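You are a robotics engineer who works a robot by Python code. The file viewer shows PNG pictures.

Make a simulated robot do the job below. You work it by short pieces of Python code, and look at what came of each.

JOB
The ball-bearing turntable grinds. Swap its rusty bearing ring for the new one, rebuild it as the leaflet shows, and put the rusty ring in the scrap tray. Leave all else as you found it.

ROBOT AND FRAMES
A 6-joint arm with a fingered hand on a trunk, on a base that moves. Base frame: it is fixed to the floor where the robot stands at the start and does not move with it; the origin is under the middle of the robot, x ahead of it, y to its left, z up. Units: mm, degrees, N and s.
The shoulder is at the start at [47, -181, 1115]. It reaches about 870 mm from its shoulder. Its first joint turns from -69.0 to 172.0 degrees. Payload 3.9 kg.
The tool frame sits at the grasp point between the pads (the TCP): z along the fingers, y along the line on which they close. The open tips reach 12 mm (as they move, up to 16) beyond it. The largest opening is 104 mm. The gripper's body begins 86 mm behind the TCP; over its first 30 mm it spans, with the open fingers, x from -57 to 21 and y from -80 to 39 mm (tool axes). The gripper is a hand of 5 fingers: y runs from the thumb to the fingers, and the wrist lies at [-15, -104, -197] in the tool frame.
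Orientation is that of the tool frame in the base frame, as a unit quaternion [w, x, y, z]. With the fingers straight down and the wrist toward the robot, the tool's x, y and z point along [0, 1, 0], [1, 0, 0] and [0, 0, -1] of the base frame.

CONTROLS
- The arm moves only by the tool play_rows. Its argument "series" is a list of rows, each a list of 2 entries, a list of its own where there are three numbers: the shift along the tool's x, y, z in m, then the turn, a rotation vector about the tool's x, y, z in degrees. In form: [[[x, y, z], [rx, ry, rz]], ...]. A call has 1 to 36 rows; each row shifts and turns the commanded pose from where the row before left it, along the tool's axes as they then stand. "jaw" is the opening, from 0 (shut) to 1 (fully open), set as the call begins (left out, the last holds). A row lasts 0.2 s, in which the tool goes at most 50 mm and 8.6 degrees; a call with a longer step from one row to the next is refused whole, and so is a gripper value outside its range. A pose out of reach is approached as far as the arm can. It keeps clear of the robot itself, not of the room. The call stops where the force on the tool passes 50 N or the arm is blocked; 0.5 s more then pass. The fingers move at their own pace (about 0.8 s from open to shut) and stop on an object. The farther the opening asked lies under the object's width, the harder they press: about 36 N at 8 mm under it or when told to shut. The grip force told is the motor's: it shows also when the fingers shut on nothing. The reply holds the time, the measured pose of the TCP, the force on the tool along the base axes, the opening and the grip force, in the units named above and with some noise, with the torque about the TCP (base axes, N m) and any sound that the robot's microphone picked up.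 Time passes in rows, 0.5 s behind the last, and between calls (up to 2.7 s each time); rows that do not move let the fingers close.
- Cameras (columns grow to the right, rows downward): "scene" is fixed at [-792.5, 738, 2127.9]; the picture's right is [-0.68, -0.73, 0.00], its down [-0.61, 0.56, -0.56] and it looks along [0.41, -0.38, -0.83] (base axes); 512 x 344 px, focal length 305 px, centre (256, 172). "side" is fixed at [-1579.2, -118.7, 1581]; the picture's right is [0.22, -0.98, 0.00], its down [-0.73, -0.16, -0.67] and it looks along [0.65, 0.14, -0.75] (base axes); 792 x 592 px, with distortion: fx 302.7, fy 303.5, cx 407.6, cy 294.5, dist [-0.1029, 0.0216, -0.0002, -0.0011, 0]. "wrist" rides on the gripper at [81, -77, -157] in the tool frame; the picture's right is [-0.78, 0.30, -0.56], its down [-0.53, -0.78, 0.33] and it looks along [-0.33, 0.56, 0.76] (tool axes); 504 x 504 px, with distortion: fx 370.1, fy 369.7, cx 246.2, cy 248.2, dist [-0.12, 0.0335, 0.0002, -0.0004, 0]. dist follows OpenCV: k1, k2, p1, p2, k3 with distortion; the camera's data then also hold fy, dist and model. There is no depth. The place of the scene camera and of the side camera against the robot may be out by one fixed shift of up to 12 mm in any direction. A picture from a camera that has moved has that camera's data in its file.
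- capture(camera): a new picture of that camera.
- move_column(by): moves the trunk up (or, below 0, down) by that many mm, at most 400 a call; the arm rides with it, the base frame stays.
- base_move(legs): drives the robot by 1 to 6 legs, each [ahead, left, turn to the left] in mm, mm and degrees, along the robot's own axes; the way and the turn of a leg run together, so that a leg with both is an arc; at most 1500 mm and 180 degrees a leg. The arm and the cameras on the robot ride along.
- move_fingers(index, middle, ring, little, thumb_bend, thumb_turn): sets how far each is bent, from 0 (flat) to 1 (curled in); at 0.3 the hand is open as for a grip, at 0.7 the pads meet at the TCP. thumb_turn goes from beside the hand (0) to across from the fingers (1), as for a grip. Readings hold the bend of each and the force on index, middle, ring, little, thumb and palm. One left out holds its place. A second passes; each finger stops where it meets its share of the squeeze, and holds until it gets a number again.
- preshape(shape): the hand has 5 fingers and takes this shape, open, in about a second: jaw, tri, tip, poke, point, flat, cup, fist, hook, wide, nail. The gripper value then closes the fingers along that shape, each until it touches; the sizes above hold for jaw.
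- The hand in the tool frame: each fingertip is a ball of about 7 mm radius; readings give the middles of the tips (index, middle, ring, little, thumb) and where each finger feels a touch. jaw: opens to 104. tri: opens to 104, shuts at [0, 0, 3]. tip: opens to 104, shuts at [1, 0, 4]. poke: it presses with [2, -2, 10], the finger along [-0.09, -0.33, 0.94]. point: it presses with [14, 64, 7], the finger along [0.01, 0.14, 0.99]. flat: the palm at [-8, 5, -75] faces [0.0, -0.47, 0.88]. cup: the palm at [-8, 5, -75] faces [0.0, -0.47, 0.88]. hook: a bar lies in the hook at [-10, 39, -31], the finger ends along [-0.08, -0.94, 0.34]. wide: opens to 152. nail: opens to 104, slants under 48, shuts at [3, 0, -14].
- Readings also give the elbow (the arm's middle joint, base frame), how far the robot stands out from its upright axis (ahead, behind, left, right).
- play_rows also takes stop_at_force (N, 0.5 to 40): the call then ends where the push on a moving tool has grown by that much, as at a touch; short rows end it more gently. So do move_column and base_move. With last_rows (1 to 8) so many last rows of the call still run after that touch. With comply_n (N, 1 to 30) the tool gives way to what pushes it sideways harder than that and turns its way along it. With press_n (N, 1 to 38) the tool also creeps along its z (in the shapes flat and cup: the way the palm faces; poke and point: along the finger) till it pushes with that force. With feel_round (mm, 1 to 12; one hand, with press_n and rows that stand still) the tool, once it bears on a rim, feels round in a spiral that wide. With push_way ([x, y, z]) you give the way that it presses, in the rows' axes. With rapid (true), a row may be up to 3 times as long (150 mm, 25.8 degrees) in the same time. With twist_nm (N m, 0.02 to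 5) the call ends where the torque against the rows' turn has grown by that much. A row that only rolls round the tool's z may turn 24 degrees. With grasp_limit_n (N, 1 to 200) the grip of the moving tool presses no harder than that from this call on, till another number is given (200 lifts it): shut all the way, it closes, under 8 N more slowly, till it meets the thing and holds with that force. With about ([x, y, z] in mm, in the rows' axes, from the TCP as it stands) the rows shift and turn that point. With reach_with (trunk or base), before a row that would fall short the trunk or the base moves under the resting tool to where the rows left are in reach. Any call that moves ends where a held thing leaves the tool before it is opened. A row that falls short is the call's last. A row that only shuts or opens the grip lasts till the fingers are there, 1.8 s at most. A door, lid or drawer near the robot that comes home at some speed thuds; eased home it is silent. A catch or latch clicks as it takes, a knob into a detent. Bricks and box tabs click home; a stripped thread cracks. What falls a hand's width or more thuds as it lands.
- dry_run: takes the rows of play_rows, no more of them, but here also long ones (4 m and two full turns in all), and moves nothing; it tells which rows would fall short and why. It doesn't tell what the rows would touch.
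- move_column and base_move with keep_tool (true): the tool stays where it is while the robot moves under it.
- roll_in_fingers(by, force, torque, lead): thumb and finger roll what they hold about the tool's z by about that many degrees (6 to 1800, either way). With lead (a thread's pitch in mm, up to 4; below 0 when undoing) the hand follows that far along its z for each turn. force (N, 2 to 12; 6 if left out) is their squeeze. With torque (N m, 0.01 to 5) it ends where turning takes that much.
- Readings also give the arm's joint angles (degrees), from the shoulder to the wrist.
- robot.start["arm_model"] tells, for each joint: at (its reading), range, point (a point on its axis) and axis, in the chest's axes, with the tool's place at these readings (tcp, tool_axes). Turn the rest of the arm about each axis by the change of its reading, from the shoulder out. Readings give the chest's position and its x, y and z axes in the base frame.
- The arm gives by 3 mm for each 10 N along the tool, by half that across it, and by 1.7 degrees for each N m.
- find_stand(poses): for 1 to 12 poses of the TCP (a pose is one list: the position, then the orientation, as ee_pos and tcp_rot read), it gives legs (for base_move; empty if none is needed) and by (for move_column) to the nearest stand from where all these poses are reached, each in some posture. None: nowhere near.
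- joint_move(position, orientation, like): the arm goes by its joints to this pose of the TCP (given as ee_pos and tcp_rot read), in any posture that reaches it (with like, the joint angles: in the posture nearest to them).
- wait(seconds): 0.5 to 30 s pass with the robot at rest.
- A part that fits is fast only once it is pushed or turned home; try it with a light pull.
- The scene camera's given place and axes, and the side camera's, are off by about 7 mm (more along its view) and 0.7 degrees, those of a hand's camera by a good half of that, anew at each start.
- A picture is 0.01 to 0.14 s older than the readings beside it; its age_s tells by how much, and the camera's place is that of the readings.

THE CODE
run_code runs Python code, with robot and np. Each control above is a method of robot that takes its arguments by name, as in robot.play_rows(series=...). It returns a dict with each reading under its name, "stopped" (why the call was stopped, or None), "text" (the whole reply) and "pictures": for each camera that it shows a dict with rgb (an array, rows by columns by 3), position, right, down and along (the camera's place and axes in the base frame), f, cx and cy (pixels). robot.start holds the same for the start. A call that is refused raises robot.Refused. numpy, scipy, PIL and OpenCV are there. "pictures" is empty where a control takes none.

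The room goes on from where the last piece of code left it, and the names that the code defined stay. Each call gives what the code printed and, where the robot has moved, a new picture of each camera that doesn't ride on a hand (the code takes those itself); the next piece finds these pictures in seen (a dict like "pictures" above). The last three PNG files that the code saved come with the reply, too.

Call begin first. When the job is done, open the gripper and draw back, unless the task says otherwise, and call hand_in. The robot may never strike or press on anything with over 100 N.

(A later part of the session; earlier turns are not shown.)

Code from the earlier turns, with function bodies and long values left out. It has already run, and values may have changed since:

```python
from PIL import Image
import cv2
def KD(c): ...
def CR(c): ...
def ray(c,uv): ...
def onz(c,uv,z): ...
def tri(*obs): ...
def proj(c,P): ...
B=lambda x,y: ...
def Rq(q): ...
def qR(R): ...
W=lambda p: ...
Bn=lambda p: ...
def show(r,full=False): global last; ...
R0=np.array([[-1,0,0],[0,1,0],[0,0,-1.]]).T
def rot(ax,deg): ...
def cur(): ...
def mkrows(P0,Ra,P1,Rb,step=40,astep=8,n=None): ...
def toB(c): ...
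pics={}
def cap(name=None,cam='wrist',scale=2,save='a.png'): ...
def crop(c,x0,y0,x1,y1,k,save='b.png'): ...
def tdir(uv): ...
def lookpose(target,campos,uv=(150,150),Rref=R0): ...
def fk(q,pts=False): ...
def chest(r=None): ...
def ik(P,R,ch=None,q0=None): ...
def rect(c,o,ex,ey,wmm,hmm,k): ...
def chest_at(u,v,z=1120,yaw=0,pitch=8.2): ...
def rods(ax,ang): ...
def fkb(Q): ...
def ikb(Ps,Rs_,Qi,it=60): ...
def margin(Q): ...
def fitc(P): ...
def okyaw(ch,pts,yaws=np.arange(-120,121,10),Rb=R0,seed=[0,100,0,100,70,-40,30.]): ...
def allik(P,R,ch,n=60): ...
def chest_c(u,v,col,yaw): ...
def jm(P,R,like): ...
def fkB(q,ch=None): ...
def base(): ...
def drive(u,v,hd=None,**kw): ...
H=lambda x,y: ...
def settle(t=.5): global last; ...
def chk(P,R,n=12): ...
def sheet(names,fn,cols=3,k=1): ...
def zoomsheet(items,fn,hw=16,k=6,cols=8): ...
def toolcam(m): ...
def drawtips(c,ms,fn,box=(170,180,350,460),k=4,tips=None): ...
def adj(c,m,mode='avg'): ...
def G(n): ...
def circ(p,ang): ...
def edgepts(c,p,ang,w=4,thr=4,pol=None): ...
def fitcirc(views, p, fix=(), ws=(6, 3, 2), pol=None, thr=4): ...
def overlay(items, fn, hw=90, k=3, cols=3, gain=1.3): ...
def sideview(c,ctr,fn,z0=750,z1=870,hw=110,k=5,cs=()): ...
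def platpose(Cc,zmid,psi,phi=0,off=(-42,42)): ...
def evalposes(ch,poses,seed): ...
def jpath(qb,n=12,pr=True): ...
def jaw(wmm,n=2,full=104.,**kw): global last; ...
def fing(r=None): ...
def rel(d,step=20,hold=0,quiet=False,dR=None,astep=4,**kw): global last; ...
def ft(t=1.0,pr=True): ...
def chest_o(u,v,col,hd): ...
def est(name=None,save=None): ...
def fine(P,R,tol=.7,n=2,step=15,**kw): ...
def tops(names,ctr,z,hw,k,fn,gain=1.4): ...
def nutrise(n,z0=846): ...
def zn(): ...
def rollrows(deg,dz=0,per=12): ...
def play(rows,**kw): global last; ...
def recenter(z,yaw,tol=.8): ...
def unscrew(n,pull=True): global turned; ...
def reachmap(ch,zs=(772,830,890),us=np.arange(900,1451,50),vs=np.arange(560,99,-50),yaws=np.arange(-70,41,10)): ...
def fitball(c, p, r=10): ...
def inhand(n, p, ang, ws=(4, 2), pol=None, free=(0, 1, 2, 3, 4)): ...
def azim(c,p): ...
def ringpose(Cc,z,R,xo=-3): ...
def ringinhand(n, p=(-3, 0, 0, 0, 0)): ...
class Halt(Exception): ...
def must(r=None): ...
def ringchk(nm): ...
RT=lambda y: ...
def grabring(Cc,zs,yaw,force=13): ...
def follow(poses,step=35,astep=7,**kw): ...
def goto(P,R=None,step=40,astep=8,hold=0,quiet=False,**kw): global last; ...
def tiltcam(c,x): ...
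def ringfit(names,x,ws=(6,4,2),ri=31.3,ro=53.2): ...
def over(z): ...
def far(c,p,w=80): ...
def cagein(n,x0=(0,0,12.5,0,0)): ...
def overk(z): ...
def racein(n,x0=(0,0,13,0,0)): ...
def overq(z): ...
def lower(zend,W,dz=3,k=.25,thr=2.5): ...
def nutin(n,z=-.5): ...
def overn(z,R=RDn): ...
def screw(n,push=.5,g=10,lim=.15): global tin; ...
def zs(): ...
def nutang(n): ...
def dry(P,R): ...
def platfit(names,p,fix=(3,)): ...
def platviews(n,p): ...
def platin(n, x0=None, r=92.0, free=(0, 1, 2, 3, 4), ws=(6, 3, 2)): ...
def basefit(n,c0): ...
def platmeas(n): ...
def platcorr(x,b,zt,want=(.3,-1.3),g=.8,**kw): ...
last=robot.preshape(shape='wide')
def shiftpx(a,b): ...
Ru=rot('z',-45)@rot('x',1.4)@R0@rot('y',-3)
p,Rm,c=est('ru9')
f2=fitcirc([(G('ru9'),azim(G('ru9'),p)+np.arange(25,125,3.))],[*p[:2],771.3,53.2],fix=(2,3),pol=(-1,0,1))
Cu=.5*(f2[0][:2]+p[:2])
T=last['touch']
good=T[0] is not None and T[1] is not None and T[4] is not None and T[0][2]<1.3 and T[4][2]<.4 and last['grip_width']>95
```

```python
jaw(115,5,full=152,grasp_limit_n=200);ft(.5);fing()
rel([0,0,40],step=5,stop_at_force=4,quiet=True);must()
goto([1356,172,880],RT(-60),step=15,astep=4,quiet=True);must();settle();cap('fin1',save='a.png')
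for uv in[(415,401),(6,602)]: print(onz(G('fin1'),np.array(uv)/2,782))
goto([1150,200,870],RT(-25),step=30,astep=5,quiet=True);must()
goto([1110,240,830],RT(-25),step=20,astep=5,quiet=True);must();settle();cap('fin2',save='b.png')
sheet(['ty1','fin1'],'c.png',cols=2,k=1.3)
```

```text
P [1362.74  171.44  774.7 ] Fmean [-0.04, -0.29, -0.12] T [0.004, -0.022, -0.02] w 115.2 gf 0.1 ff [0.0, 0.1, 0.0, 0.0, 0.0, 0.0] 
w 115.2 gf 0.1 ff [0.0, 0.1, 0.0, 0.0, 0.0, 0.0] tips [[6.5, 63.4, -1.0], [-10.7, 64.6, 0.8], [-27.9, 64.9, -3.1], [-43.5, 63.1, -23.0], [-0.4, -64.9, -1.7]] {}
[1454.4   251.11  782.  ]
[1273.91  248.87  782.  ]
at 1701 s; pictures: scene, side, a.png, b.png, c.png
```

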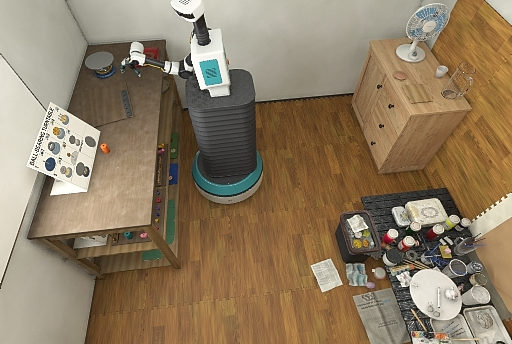

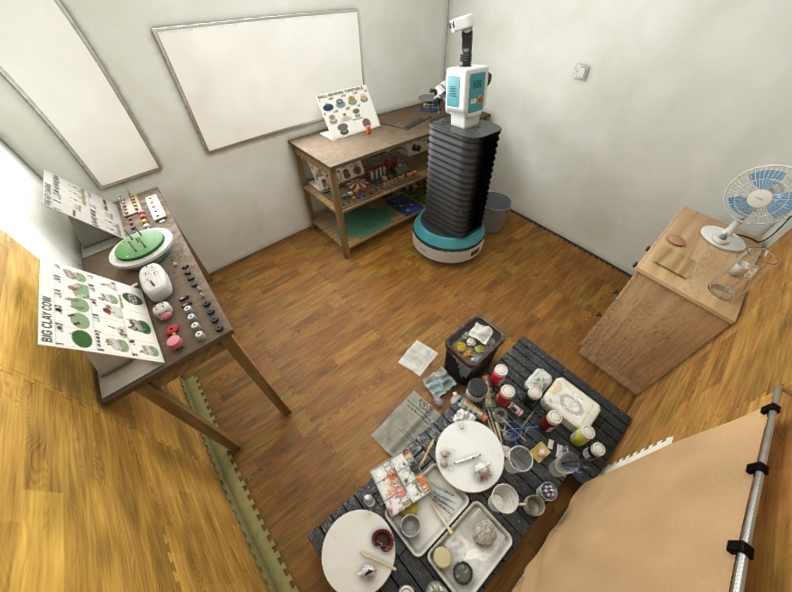

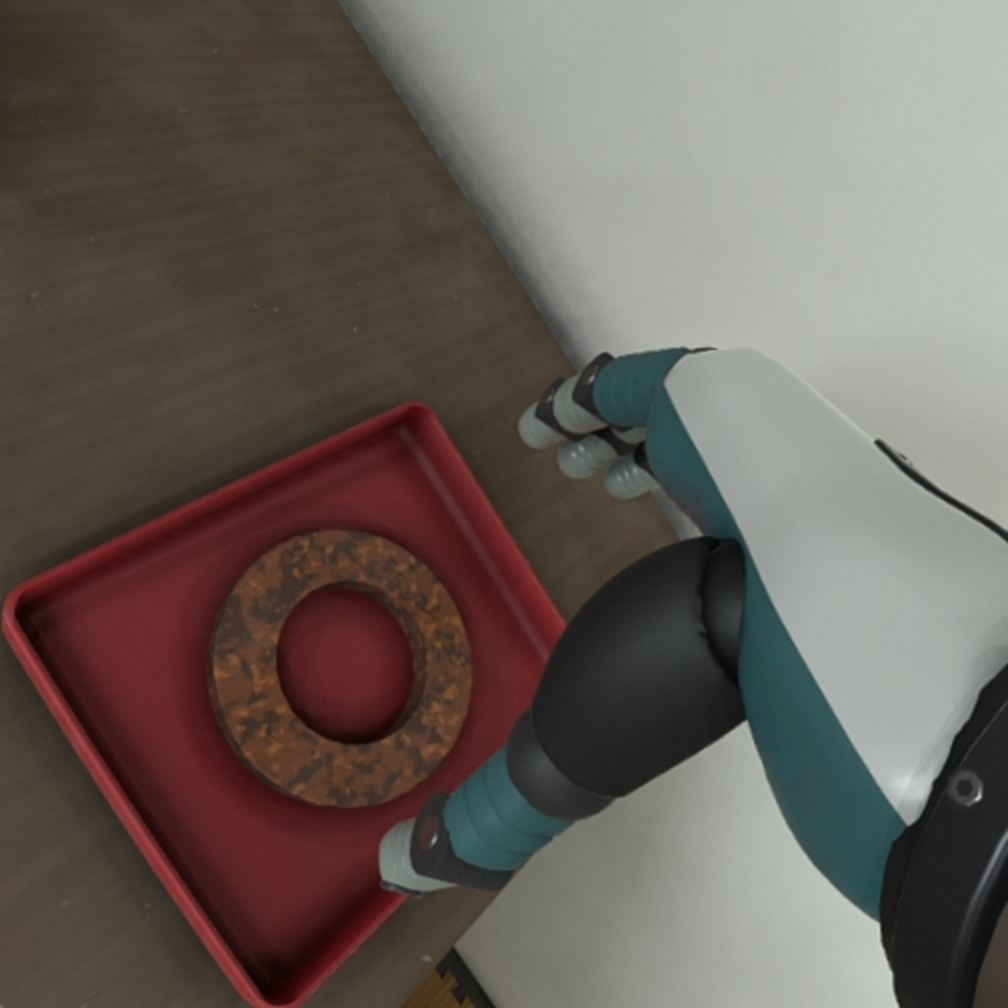

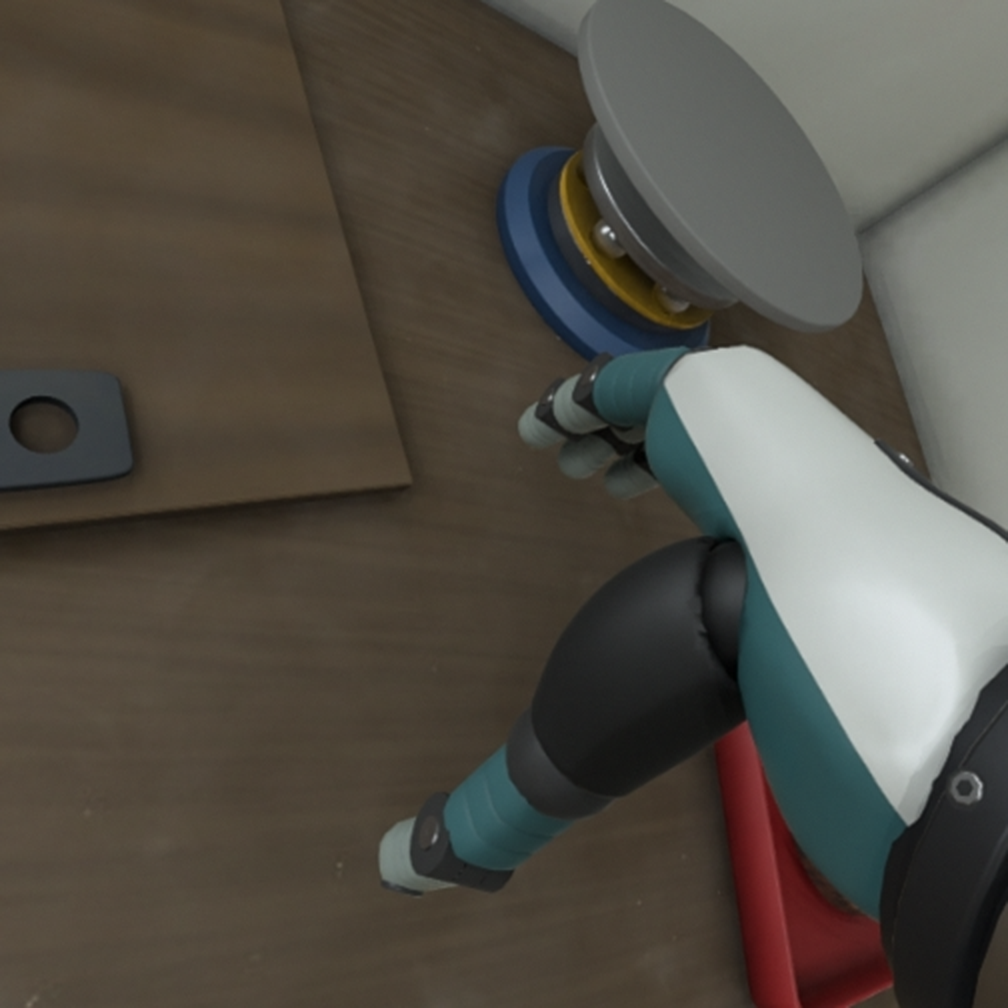

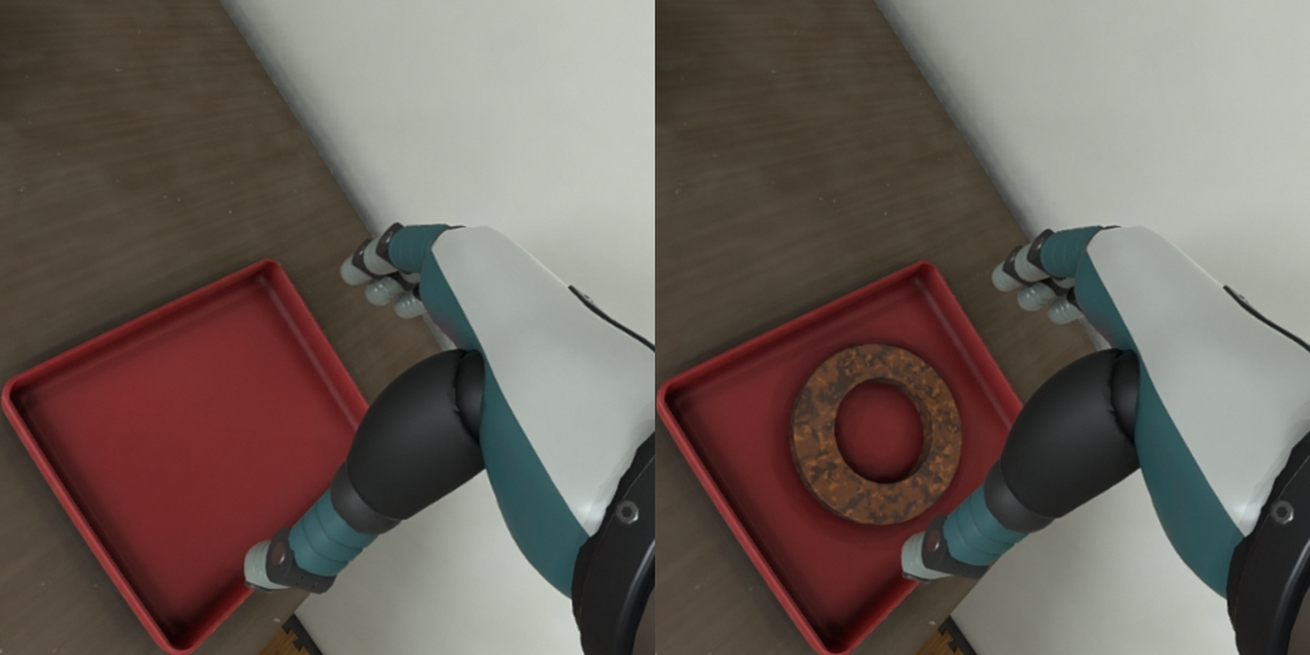

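```python
goto([1110,190,990],RT(-25),step=25,quiet=True);must()
last=robot.preshape(shape='jaw');jaw(104,4)
drive(560,-520,stop_at_force=10);must();settle(1);cap('fin3',save='a.png')
rows=[]
for cam,(x0,x1,y0,y1) in(('scene',(20,260,30,290)),('side',(280,520,70,330))):
    a=robot.start['pictures'][cam]['rgb'];b=robot.capture(camera=cam)['pictures'][cam]['rgb']
    d=np.clip(np.abs(a.astype(int)-b.astype(int))*3,0,255).astype('u1')
    rows.append(np.hstack([im[y0:y1,x0:x1] for im in(a,b,d)]))
    if cam=='side': Image.fromarray(d).save('c.png')
im=np.vstack(rows);Image.fromarray(im).resize((int(im.shape[1]*2.5),int(im.shape[0]*2.5)),Image.LANCZOS).save('b.png')
```

```text
t 1710.8 P [924.43  -0.05 990.3 ] z [0.006, 0.017, -1.0] y [0.416, 0.909, 0.018] F [-0.15 -0.48 -1.1 ] w 97.1 gf 0.1 stop None
base [ 558.  -515.3    1.2]
at 1713 s; pictures: scene, side, a.png, c.png, b.png
```

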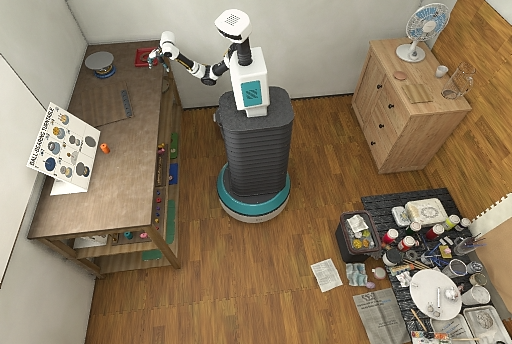

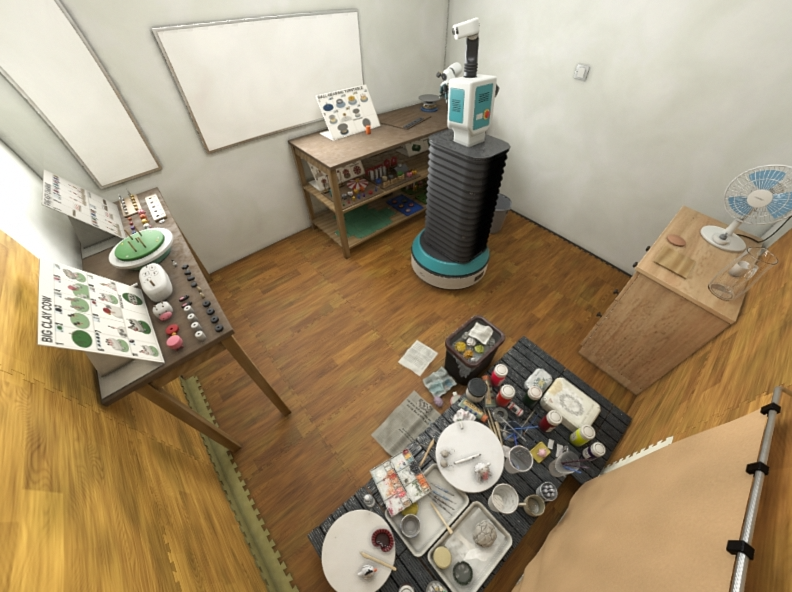

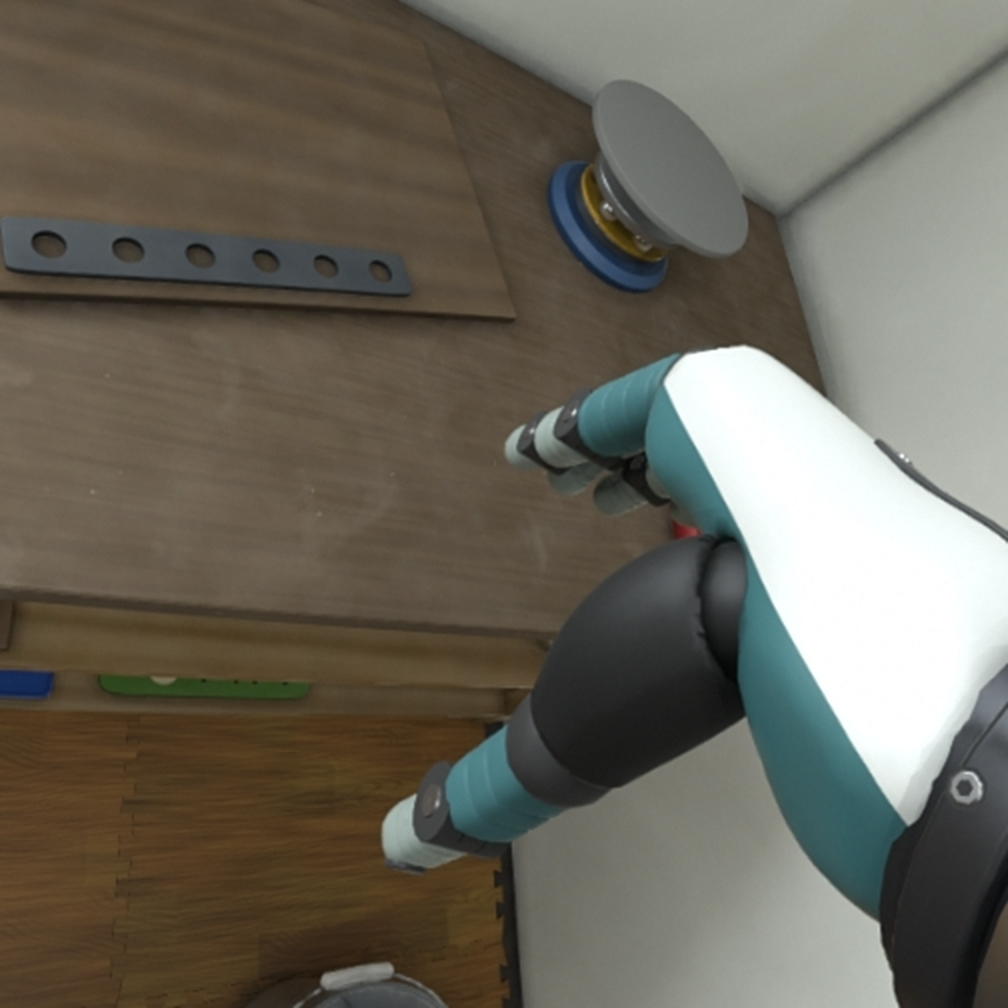

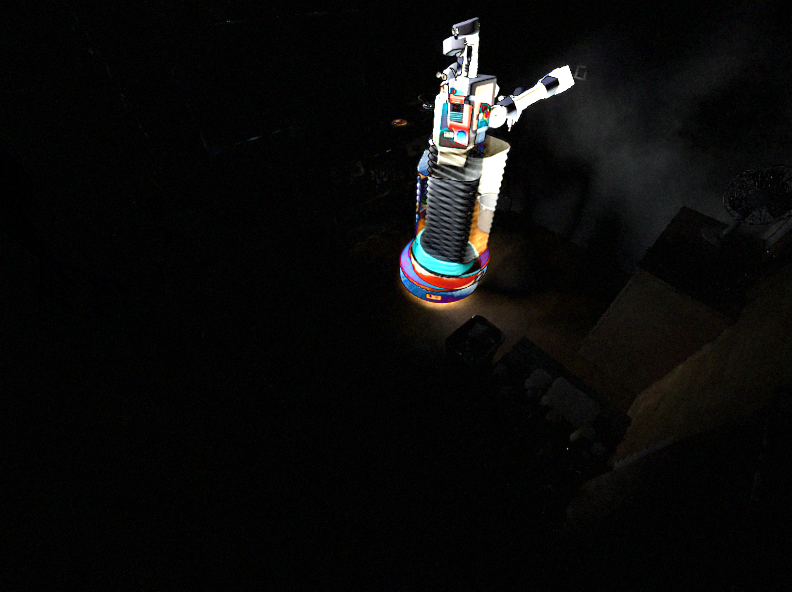

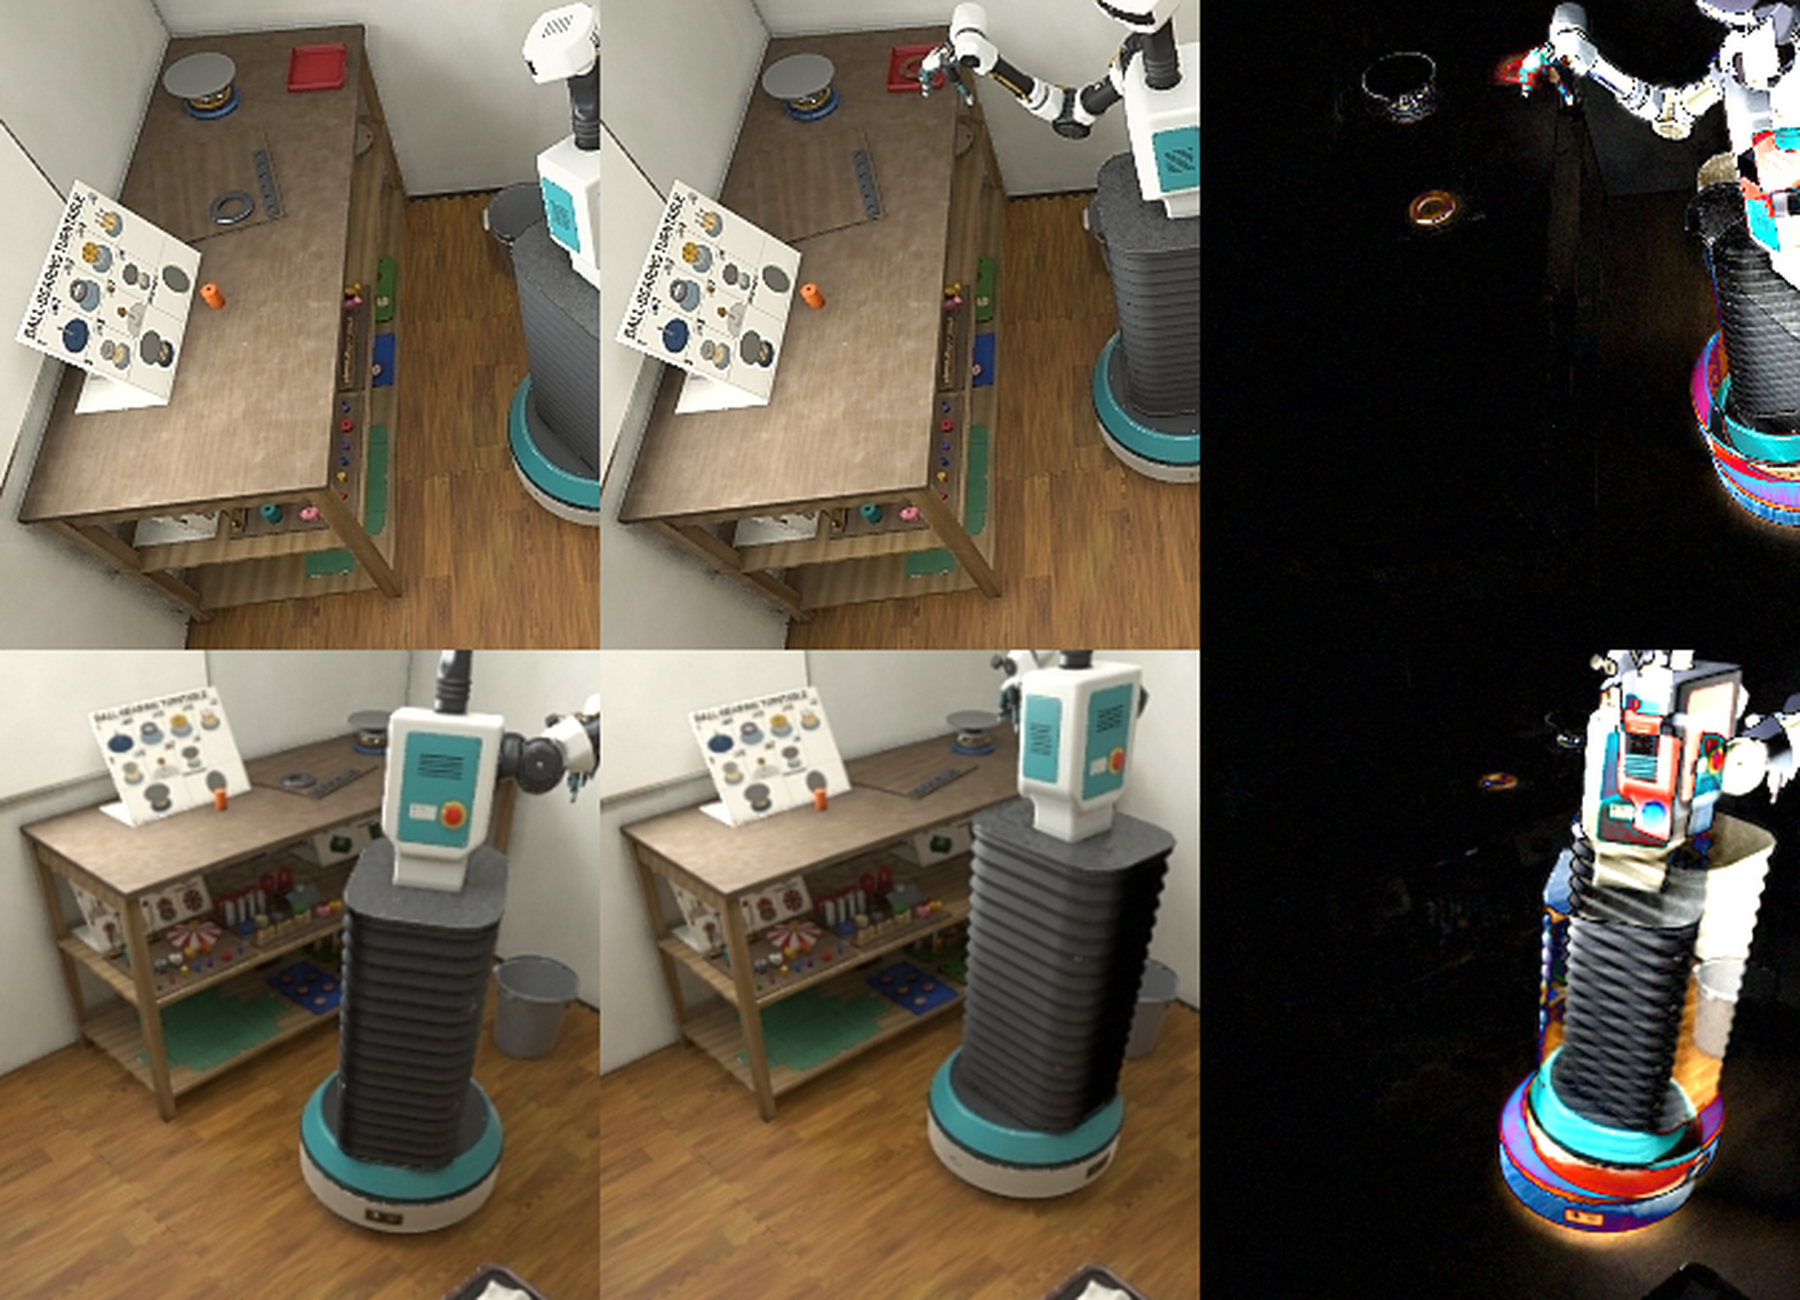

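Request:
hand_in()

```text
Handed in.
```

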